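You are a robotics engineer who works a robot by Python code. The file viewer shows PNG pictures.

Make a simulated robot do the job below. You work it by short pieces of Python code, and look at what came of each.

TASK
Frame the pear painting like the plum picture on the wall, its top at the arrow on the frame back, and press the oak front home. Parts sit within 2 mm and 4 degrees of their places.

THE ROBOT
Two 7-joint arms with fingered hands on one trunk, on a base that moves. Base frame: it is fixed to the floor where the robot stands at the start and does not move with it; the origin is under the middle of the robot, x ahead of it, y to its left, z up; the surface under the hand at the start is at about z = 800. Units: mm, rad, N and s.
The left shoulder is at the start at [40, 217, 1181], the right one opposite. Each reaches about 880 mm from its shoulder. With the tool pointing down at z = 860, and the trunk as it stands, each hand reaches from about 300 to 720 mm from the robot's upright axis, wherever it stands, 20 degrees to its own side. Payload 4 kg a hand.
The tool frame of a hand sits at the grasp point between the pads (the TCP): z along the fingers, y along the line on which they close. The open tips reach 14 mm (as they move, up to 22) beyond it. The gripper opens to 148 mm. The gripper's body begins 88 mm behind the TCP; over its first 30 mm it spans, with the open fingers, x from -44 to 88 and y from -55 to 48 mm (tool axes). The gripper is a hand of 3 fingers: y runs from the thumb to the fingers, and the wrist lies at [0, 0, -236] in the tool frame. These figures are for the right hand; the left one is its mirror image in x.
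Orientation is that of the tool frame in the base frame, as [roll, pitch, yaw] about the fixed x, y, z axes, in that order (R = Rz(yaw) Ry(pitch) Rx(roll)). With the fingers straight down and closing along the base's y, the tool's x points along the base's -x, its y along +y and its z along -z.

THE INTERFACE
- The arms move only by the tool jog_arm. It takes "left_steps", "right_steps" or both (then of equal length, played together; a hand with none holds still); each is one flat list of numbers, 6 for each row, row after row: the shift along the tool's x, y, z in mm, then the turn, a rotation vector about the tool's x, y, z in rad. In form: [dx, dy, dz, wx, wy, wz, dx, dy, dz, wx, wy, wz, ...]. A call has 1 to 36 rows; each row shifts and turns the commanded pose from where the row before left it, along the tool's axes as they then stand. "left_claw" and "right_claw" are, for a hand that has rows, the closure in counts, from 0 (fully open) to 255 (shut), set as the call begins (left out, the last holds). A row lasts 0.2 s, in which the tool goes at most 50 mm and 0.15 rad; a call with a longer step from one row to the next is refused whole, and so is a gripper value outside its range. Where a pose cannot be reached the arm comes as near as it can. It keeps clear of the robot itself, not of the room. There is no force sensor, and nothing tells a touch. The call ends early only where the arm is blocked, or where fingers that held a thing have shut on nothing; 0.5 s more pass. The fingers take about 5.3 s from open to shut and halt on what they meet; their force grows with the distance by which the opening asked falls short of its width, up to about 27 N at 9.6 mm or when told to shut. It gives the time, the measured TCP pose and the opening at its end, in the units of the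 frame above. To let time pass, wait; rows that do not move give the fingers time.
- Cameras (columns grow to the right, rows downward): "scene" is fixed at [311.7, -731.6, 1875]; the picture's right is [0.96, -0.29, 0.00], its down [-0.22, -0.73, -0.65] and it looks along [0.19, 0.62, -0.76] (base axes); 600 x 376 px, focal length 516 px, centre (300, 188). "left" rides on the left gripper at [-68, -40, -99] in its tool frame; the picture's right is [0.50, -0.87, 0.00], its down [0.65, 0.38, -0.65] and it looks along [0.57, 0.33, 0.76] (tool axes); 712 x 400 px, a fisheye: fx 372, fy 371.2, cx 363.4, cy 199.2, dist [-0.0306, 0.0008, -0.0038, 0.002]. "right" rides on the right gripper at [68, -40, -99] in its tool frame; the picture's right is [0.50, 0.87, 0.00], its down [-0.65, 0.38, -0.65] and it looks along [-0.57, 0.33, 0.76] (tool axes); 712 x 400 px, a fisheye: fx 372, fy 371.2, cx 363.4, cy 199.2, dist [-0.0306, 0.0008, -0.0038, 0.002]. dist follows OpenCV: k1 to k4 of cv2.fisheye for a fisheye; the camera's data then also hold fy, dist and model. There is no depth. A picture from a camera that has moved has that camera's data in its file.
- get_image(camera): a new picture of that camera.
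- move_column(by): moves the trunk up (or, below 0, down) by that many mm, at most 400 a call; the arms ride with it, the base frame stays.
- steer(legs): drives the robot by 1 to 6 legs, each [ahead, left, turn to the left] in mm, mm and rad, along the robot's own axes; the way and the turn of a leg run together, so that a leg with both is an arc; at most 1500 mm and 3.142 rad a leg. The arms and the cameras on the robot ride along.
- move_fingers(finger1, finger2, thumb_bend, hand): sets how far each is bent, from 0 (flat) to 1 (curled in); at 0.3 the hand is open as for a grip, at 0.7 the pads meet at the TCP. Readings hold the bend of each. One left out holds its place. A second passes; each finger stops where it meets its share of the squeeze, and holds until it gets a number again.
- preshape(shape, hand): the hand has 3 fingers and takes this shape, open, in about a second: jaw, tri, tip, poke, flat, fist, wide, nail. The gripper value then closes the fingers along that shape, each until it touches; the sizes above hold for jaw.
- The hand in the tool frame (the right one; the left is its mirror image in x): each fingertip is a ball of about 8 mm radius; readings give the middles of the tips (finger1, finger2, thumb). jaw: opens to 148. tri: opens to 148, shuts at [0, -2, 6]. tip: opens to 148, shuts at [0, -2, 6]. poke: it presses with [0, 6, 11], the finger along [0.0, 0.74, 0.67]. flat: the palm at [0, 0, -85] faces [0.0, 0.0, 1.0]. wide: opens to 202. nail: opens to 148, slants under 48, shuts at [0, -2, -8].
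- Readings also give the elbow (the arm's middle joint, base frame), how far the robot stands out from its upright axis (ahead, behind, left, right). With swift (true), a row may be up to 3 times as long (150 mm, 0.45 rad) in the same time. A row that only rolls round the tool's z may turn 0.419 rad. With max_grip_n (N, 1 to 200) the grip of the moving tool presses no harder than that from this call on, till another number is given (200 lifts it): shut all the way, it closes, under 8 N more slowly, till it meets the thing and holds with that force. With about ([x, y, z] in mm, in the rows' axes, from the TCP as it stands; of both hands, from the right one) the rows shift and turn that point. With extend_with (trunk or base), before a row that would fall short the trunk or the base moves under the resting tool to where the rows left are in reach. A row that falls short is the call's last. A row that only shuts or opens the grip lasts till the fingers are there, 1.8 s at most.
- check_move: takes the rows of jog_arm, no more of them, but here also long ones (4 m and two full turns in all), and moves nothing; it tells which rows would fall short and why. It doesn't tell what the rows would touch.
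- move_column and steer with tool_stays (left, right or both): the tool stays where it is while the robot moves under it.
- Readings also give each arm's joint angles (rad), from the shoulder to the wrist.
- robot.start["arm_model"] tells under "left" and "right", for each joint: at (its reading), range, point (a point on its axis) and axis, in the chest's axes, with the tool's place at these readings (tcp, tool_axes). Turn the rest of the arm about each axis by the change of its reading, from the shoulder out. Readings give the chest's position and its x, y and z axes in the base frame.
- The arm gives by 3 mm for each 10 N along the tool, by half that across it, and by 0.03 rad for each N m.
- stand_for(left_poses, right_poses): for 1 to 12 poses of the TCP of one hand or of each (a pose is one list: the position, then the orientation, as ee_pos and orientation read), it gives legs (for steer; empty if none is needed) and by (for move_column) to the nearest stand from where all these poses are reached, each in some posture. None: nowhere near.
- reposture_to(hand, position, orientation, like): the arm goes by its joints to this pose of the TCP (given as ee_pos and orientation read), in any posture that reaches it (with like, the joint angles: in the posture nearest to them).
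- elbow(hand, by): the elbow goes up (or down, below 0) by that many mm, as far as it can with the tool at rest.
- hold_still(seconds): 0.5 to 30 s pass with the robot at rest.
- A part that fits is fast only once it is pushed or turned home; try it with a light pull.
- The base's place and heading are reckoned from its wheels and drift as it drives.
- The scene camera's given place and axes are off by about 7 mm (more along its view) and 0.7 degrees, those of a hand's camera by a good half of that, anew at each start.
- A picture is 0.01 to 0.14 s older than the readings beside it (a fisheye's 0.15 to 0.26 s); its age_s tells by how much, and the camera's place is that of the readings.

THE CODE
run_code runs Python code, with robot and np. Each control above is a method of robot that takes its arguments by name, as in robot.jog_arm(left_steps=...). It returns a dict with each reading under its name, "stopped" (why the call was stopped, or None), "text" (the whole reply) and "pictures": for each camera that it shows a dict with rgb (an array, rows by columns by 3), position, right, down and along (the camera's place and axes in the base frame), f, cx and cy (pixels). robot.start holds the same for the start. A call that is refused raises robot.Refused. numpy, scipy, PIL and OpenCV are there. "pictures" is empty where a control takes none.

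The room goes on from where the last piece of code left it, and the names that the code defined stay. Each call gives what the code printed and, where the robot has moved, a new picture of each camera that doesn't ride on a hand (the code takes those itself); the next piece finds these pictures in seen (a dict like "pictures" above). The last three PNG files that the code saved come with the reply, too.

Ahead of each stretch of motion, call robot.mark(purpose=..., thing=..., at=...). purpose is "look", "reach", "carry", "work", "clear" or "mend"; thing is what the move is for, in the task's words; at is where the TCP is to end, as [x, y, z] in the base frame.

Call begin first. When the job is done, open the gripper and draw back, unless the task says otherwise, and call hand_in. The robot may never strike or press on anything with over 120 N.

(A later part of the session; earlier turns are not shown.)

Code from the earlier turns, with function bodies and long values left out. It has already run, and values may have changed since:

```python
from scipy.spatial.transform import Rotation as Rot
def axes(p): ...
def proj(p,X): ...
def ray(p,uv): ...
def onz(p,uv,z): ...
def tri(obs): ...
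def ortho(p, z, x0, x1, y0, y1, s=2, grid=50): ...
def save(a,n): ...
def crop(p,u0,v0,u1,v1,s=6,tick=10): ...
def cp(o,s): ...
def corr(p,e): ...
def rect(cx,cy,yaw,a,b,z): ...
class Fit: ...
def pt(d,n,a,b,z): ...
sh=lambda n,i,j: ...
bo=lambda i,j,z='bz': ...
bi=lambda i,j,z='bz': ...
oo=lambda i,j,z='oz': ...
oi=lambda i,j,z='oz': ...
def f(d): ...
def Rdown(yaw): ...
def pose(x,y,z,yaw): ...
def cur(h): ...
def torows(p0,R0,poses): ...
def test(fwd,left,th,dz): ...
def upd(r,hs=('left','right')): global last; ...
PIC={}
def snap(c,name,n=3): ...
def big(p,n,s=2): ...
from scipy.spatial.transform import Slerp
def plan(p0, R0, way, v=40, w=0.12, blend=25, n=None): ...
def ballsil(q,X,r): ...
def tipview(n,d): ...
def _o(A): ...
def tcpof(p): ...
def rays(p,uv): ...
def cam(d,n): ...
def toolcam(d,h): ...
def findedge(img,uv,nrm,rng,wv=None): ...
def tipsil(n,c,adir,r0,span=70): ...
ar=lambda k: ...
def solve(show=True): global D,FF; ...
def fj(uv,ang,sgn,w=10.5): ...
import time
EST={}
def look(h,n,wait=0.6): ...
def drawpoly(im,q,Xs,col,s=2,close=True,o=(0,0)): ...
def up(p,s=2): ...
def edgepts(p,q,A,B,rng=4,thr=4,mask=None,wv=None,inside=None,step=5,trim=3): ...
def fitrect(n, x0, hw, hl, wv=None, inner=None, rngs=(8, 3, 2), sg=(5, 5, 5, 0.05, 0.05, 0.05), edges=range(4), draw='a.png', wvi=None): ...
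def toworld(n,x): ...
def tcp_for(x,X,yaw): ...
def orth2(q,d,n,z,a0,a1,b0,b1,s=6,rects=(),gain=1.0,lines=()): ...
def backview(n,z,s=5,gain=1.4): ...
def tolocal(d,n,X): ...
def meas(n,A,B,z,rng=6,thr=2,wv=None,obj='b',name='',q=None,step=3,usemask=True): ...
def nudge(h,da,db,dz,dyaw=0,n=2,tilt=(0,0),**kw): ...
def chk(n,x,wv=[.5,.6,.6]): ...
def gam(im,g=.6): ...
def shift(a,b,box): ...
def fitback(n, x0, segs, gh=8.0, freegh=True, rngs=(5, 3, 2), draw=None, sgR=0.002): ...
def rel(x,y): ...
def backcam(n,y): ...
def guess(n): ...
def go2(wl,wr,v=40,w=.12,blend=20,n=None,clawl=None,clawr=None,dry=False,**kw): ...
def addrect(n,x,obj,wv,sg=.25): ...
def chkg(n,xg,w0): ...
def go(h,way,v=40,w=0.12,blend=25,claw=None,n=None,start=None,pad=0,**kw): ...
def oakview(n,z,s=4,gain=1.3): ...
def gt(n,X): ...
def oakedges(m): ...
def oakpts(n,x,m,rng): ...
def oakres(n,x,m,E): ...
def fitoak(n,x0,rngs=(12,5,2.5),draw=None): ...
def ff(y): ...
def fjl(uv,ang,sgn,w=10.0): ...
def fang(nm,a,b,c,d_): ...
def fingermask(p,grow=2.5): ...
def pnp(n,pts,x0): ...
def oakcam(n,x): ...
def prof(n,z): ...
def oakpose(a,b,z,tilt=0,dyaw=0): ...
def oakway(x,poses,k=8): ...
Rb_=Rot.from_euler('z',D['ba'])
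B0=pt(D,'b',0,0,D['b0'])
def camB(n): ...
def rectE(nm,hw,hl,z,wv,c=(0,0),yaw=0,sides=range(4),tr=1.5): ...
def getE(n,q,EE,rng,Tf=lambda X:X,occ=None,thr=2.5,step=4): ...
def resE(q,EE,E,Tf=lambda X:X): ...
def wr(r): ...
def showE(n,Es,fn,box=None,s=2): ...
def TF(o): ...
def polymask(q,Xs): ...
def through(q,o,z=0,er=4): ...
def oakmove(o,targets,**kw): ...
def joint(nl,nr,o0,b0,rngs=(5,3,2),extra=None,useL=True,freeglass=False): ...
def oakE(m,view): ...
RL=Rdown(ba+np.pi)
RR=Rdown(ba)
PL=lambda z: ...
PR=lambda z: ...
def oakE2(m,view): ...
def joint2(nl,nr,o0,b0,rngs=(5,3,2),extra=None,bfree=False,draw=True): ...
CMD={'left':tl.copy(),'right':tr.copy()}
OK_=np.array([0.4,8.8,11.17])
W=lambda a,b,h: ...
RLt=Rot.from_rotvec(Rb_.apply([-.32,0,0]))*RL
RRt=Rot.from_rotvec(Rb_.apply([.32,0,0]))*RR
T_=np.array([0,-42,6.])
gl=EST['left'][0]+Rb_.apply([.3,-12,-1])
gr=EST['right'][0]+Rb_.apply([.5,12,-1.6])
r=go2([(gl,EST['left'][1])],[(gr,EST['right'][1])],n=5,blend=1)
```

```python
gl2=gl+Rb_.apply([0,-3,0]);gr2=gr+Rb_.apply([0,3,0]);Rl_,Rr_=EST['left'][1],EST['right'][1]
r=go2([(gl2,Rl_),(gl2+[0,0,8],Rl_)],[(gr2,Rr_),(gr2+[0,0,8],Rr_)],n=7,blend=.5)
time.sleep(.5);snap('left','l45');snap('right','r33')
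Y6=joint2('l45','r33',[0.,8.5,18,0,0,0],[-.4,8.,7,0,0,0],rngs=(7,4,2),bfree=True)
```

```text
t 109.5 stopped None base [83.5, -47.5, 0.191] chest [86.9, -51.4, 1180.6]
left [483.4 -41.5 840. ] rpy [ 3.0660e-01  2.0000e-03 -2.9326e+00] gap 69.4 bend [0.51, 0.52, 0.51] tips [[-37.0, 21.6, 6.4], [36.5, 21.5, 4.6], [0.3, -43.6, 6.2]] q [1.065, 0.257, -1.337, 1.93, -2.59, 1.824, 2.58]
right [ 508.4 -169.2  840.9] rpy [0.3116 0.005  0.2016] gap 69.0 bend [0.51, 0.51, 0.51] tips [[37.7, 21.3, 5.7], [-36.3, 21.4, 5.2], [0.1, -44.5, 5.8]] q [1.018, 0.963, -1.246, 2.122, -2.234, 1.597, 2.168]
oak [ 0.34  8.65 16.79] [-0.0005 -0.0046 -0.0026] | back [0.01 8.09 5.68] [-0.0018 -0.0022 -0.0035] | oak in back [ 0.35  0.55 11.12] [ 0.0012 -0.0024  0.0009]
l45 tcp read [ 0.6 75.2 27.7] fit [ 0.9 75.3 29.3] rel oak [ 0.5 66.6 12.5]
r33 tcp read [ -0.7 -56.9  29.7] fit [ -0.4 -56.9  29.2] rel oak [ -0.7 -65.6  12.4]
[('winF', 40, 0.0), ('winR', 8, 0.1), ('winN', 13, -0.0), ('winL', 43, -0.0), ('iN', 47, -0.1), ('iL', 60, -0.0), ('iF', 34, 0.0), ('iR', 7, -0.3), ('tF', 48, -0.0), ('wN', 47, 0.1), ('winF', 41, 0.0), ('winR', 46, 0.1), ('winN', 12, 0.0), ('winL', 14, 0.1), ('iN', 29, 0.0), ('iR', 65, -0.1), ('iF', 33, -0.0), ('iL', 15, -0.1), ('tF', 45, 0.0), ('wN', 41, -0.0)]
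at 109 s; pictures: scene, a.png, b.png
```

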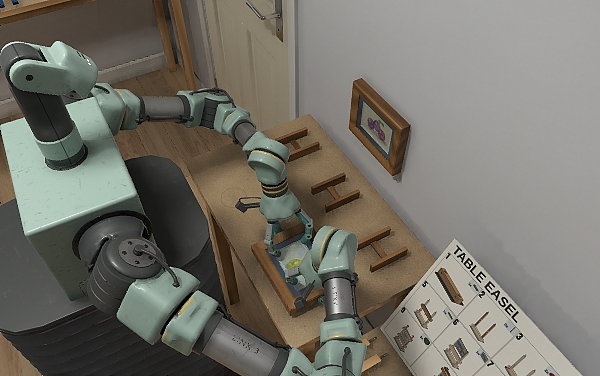

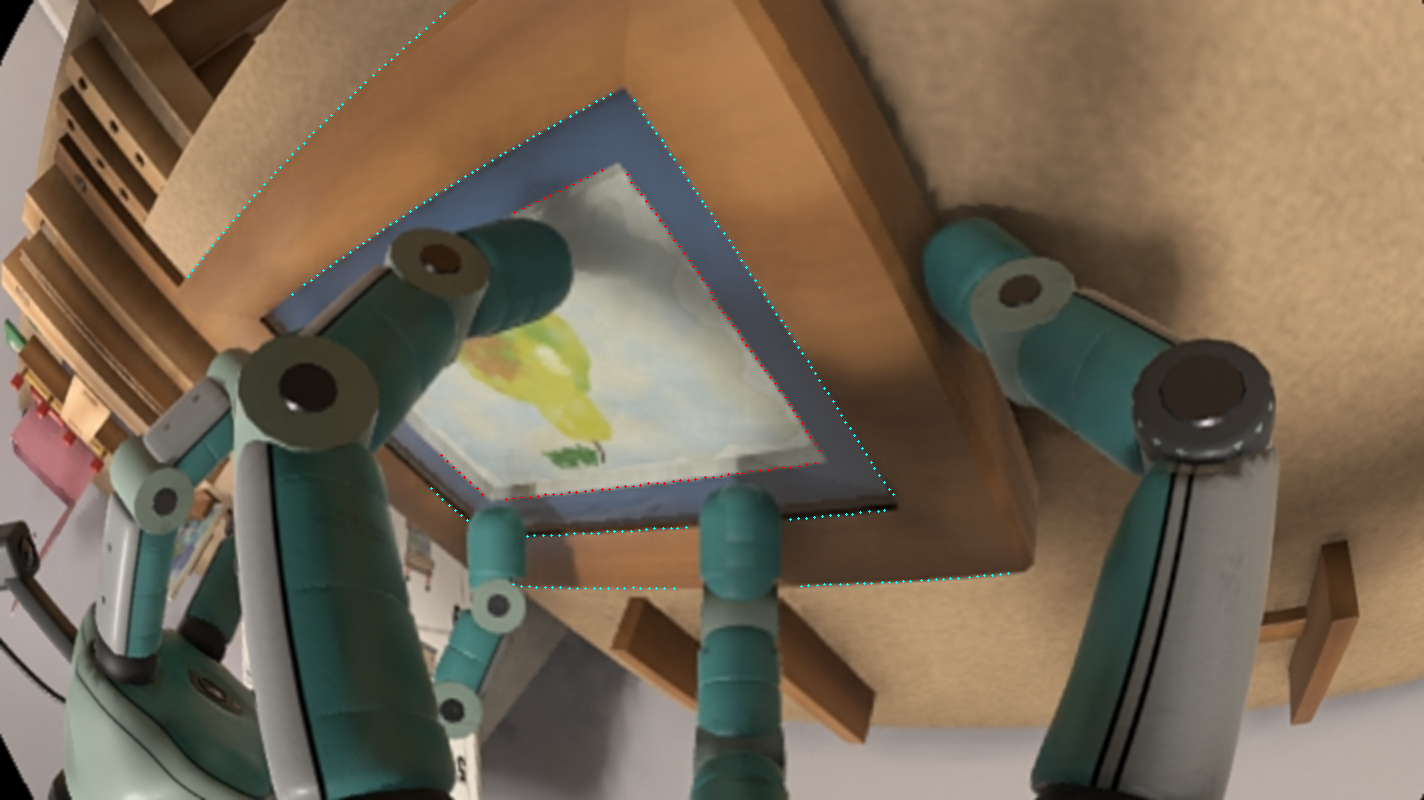

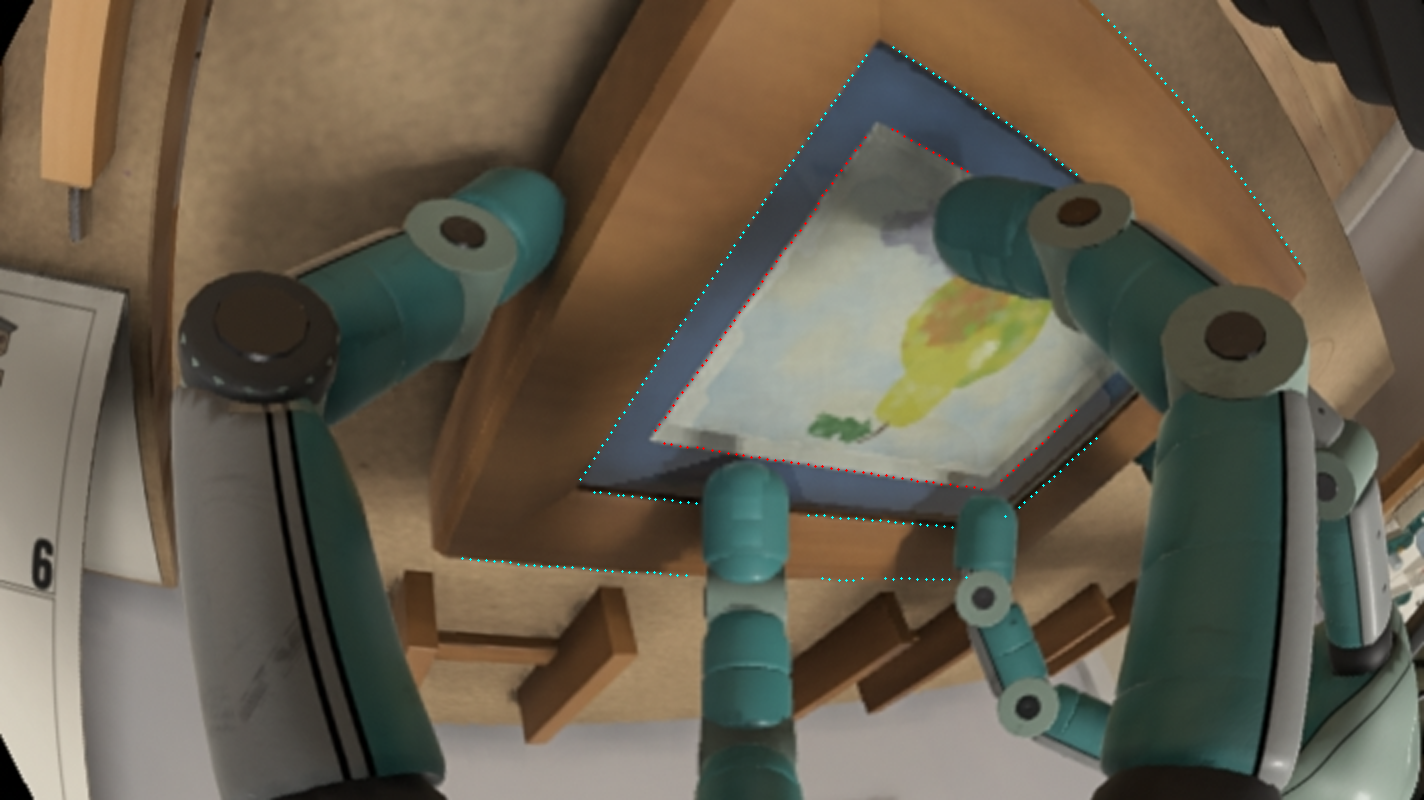

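```python
gl3=gl2+[0,0,-.5];gr3=gr2+[0,0,-.5]
robot.mark(purpose='work',thing='oak front',at=[float(v) for v in gl3])
r=go2([(gl3,Rl_)],[(gr3,Rr_)],n=5,blend=.5)
assert r and r['stopped'] is None
el=W(-50,170,140);er=W(-50,-170,140)
def way(g,R0,s,e,R1):
    a=[(g+Rb_.apply([0,s*4,0]),R0),(g+Rb_.apply([0,s*11,1]),R0),(g+Rb_.apply([0,s*16,7]),R0),(g+Rb_.apply([0,s*19,17]),R0)]
    wt=np.array([.8,1,1,1,1,1,.9,.6,.25]);t=np.minimum(np.cumsum(wt)/wt.sum(),1);sl=Slerp([0,1],Rot.concatenate([R0,R1]))
    p0=a[-1][0];c=p0+Rb_.apply([0,s*12,50])
    return a+[((1-u)**2*p0+2*u*(1-u)*c+u*u*e,sl(u)) for u in t]
a_={'left_steps':torows(gl3,Rl_,way(gl3,Rl_,1,el,RL)),'right_steps':torows(gr3,Rr_,way(gr3,Rr_,-1,er,RR))}
c=robot.check_move(**a_);print(c['text'])
if c['text'].startswith('every row'):
    robot.mark(purpose='clear',thing='oak front',at=[float(v) for v in el])
    r=upd(robot.jog_arm(**a_,left_claw=0,right_claw=0))
```

```text
t 110.7 stopped None base [83.5, -47.5, 0.191] chest [86.6, -51.4, 1180.7]
left [484.6 -39.6 835.1] rpy [ 3.0360e-01  2.0000e-03 -2.9306e+00] gap 68.0 bend [0.51, 0.52, 0.52] tips [[-37.0, 21.6, 6.4], [36.5, 21.5, 4.6], [0.7, -41.8, 6.0]] q [1.056, 0.258, -1.342, 1.923, -2.597, 1.817, 2.576]
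right [ 509.  -171.7  833.8] rpy [0.3056 0.003  0.1986] gap 67.7 bend [0.51, 0.51, 0.52] tips [[37.7, 21.3, 5.7], [-36.3, 21.4, 5.2], [0.0, -42.7, 5.5]] q [1.004, 0.962, -1.25, 2.114, -2.244, 1.587, 2.166]
every row is in reach
left fingertips at the last pose, as now bent (base frame): [[381.0, 23.0, 956.0], [453.0, 37.0, 957.0], [405.0, 92.0, 956.0]]
right fingertips at the last pose, as now bent (base frame): [[442.0, -270.0, 955.0], [515.0, -254.0, 955.0], [492.0, -324.0, 954.0]]
t 114.0 stopped None base [83.5, -47.5, 0.191] chest [87.2, -51.8, 1180.5]
left [413.1  50.2 962.7] rpy [ 6.0000e-04  1.0000e-03 -2.9346e+00] gap 201.8 bend [0.04, 0.04, 0.0] tips [[-95.7, 55.5, -12.0], [96.2, 56.5, -12.3], [0.3, -109.4, -13.8]] q [1.428, 0.33, -1.339, 2.227, -2.388, 2.26, 2.656]
right [ 484.  -283.2  960.1] rpy [0.0036 0.     0.2066] gap 200.6 bend [0.04, 0.08, 0.0] tips [[95.9, 55.7, -12.4], [-93.3, 54.3, -9.4], [-1.0, -108.7, -13.9]] q [1.408, 1.168, -1.302, 2.335, -2.255, 2.096, 1.995]
at 114 s; pictures: scene
```

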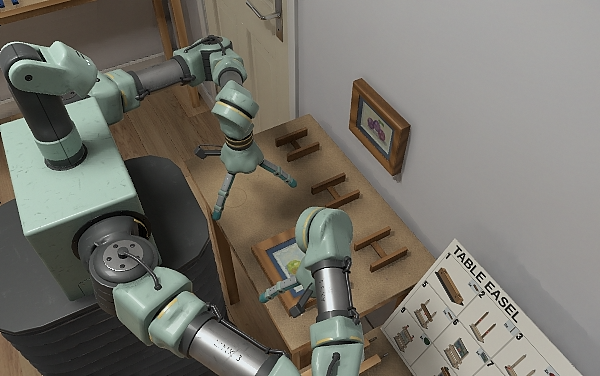

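```python
look('left','l46',1.);look('right','r34',.3);snap('scene','s4')
Y7=joint2('l46','r34',[0.,8.5,11.1,0,0,0],[-.4,8.,0],rngs=(4,2.5,1.5),bfree=True,draw=False)
save(up(PIC['l46']),'a.png');save(up(PIC['r34']),'b.png');save(up(PIC['s4']),'c.png')
```

```text
l46 tcp [413.5  49.2 961.8] [-1.000e-04  5.000e-04 -2.935e+00]
r34 tcp [ 484.2 -282.6  959.7] [ 0.0022 -0.0033  0.2078]
oak [-0.31  8.03 11.99] [-0.0012 -0.0003 -0.0087] | back [-0.47  7.62  0.73] [-0.0017  0.0055 -0.0089] | oak in back [ 0.1   0.4  11.26] [ 0.0005 -0.0058  0.0002]
l46 tcp read [-48.1 177.2 150.7] fit [-48.8 177.7 152.1] rel oak [-48.4 169.7 140.1]
r34 tcp read [ -47.2 -162.1  148.6] fit [ -47.3 -162.2  148.1] rel oak [ -47.  -170.3  136.1]
[('winF', 24, 0.0), ('winR', 17, 0.0), ('winN', 23, -0.1), ('winL', 21, 0.1), ('iN', 31, -0.1), ('iL', 28, -0.0), ('iF', 29, -0.1), ('iR', 23, -0.0), ('tF', 39, 0.1), ('wN', 21, 0.2), ('winF', 24, 0.0), ('winR', 22, 0.0), ('winN', 24, 0.0), ('winL', 18, 0.0), ('iN', 31, -0.0), ('iR', 30, -0.0), ('iF', 29, -0.1), ('iL', 23, 0.0), ('tF', 38, 0.1), ('wN', 5, -0.7)]
at 114 s; pictures: a.png, b.png, c.png
```

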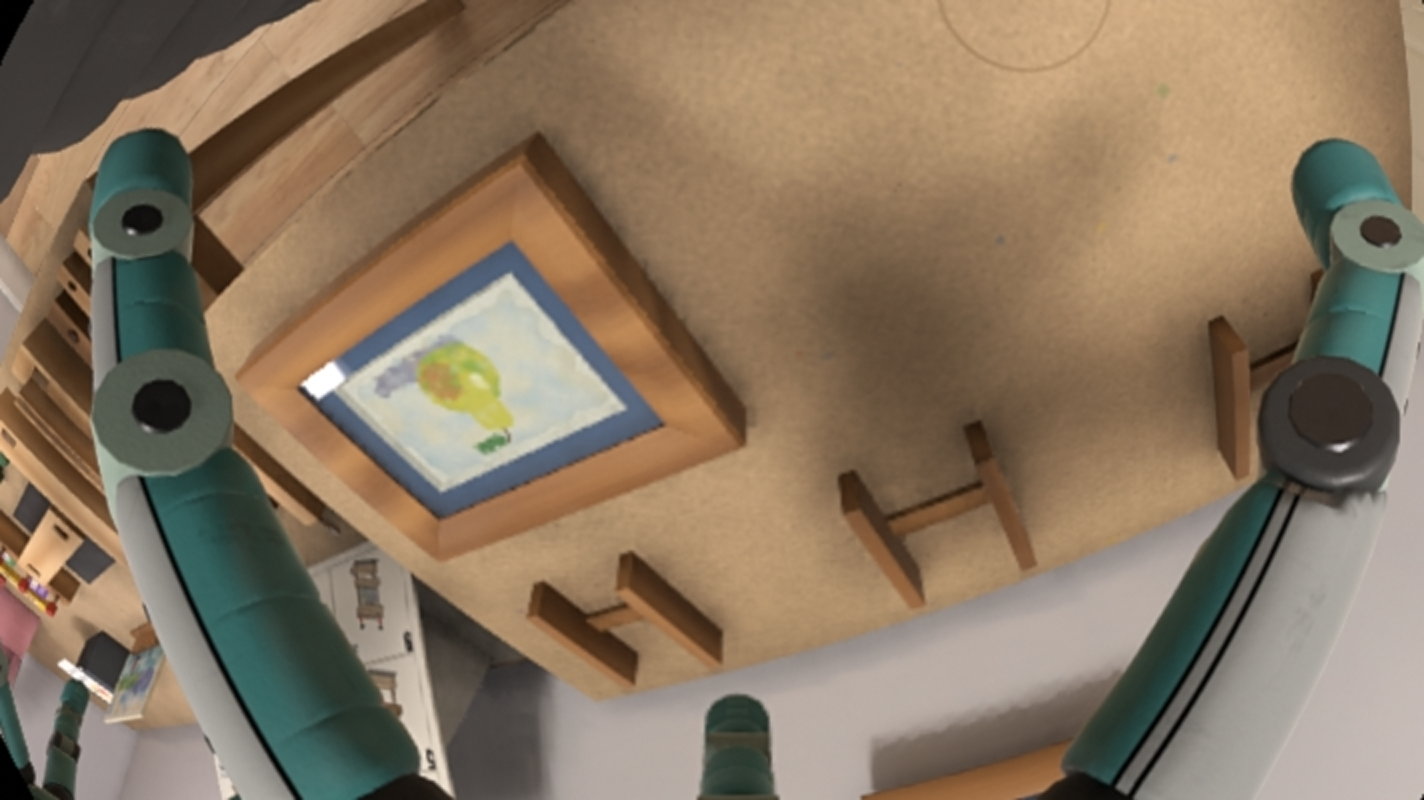

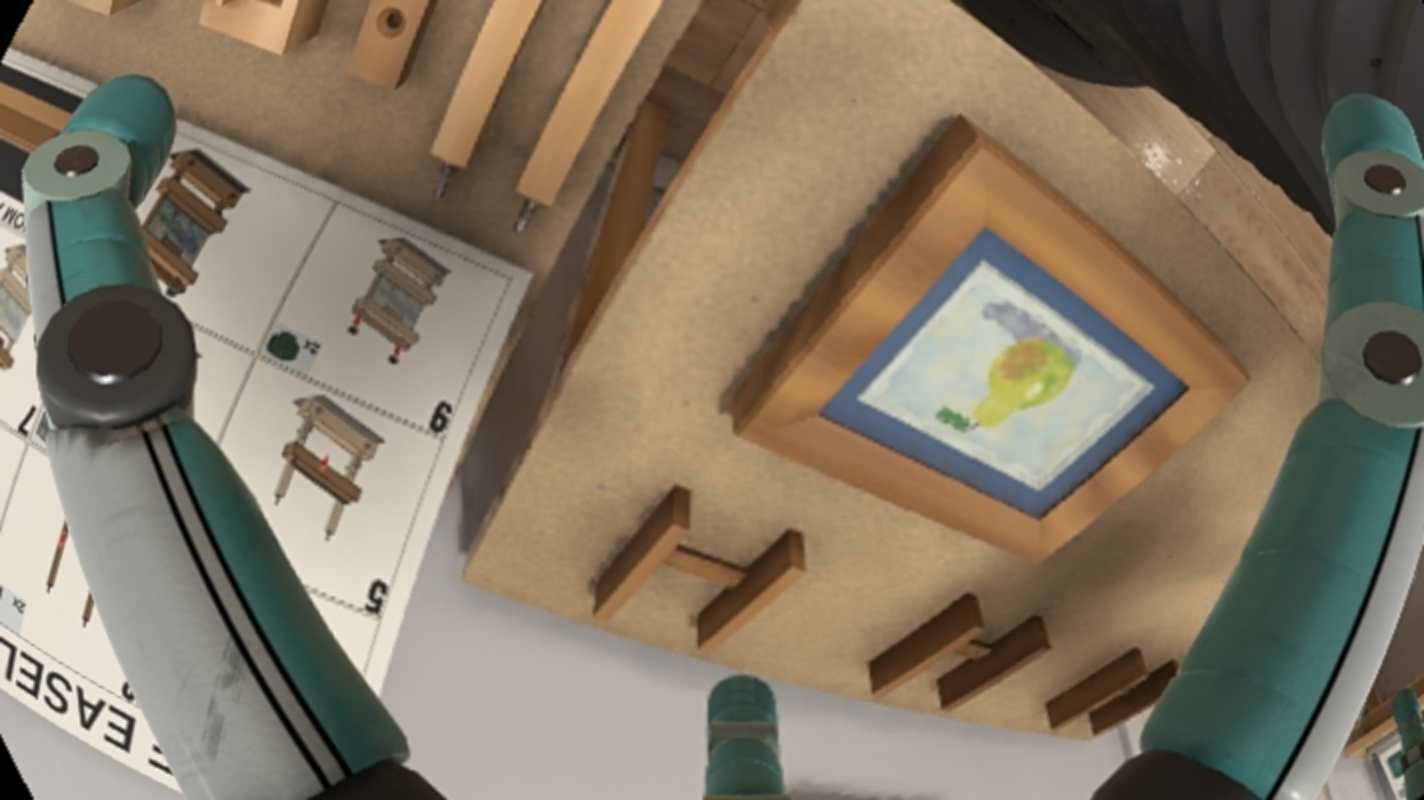

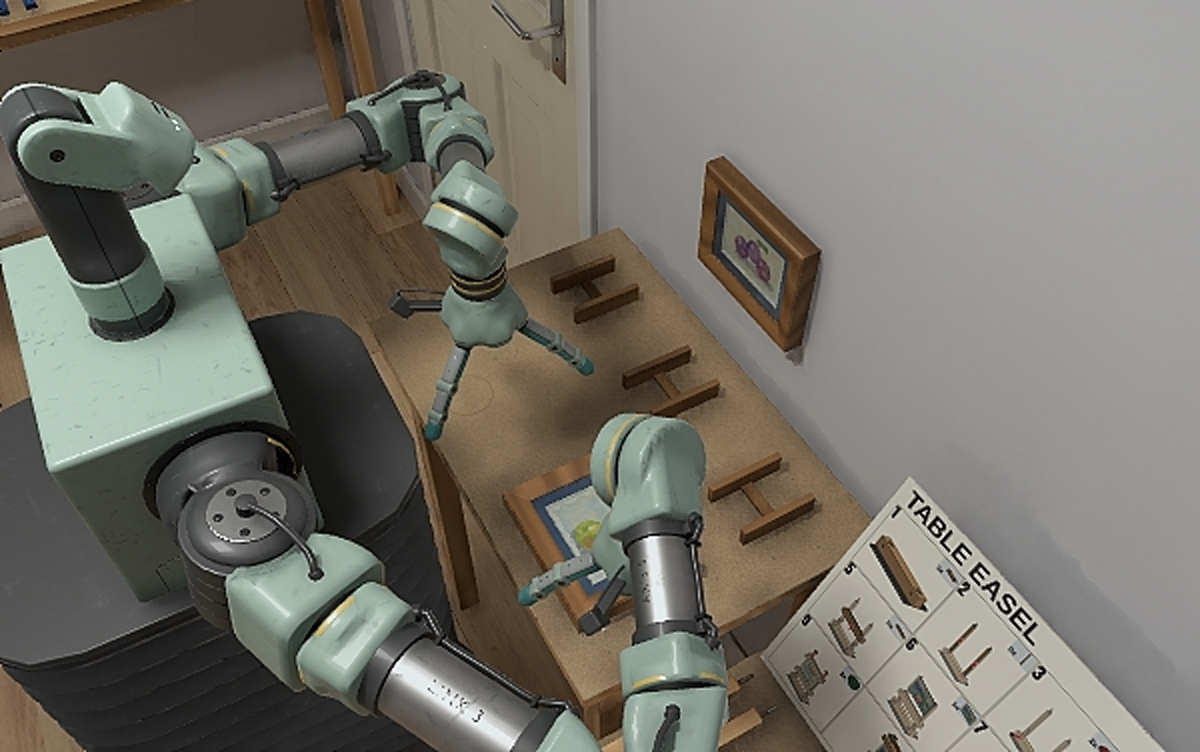

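Request:
hand_in()

```text
Handed in.
```

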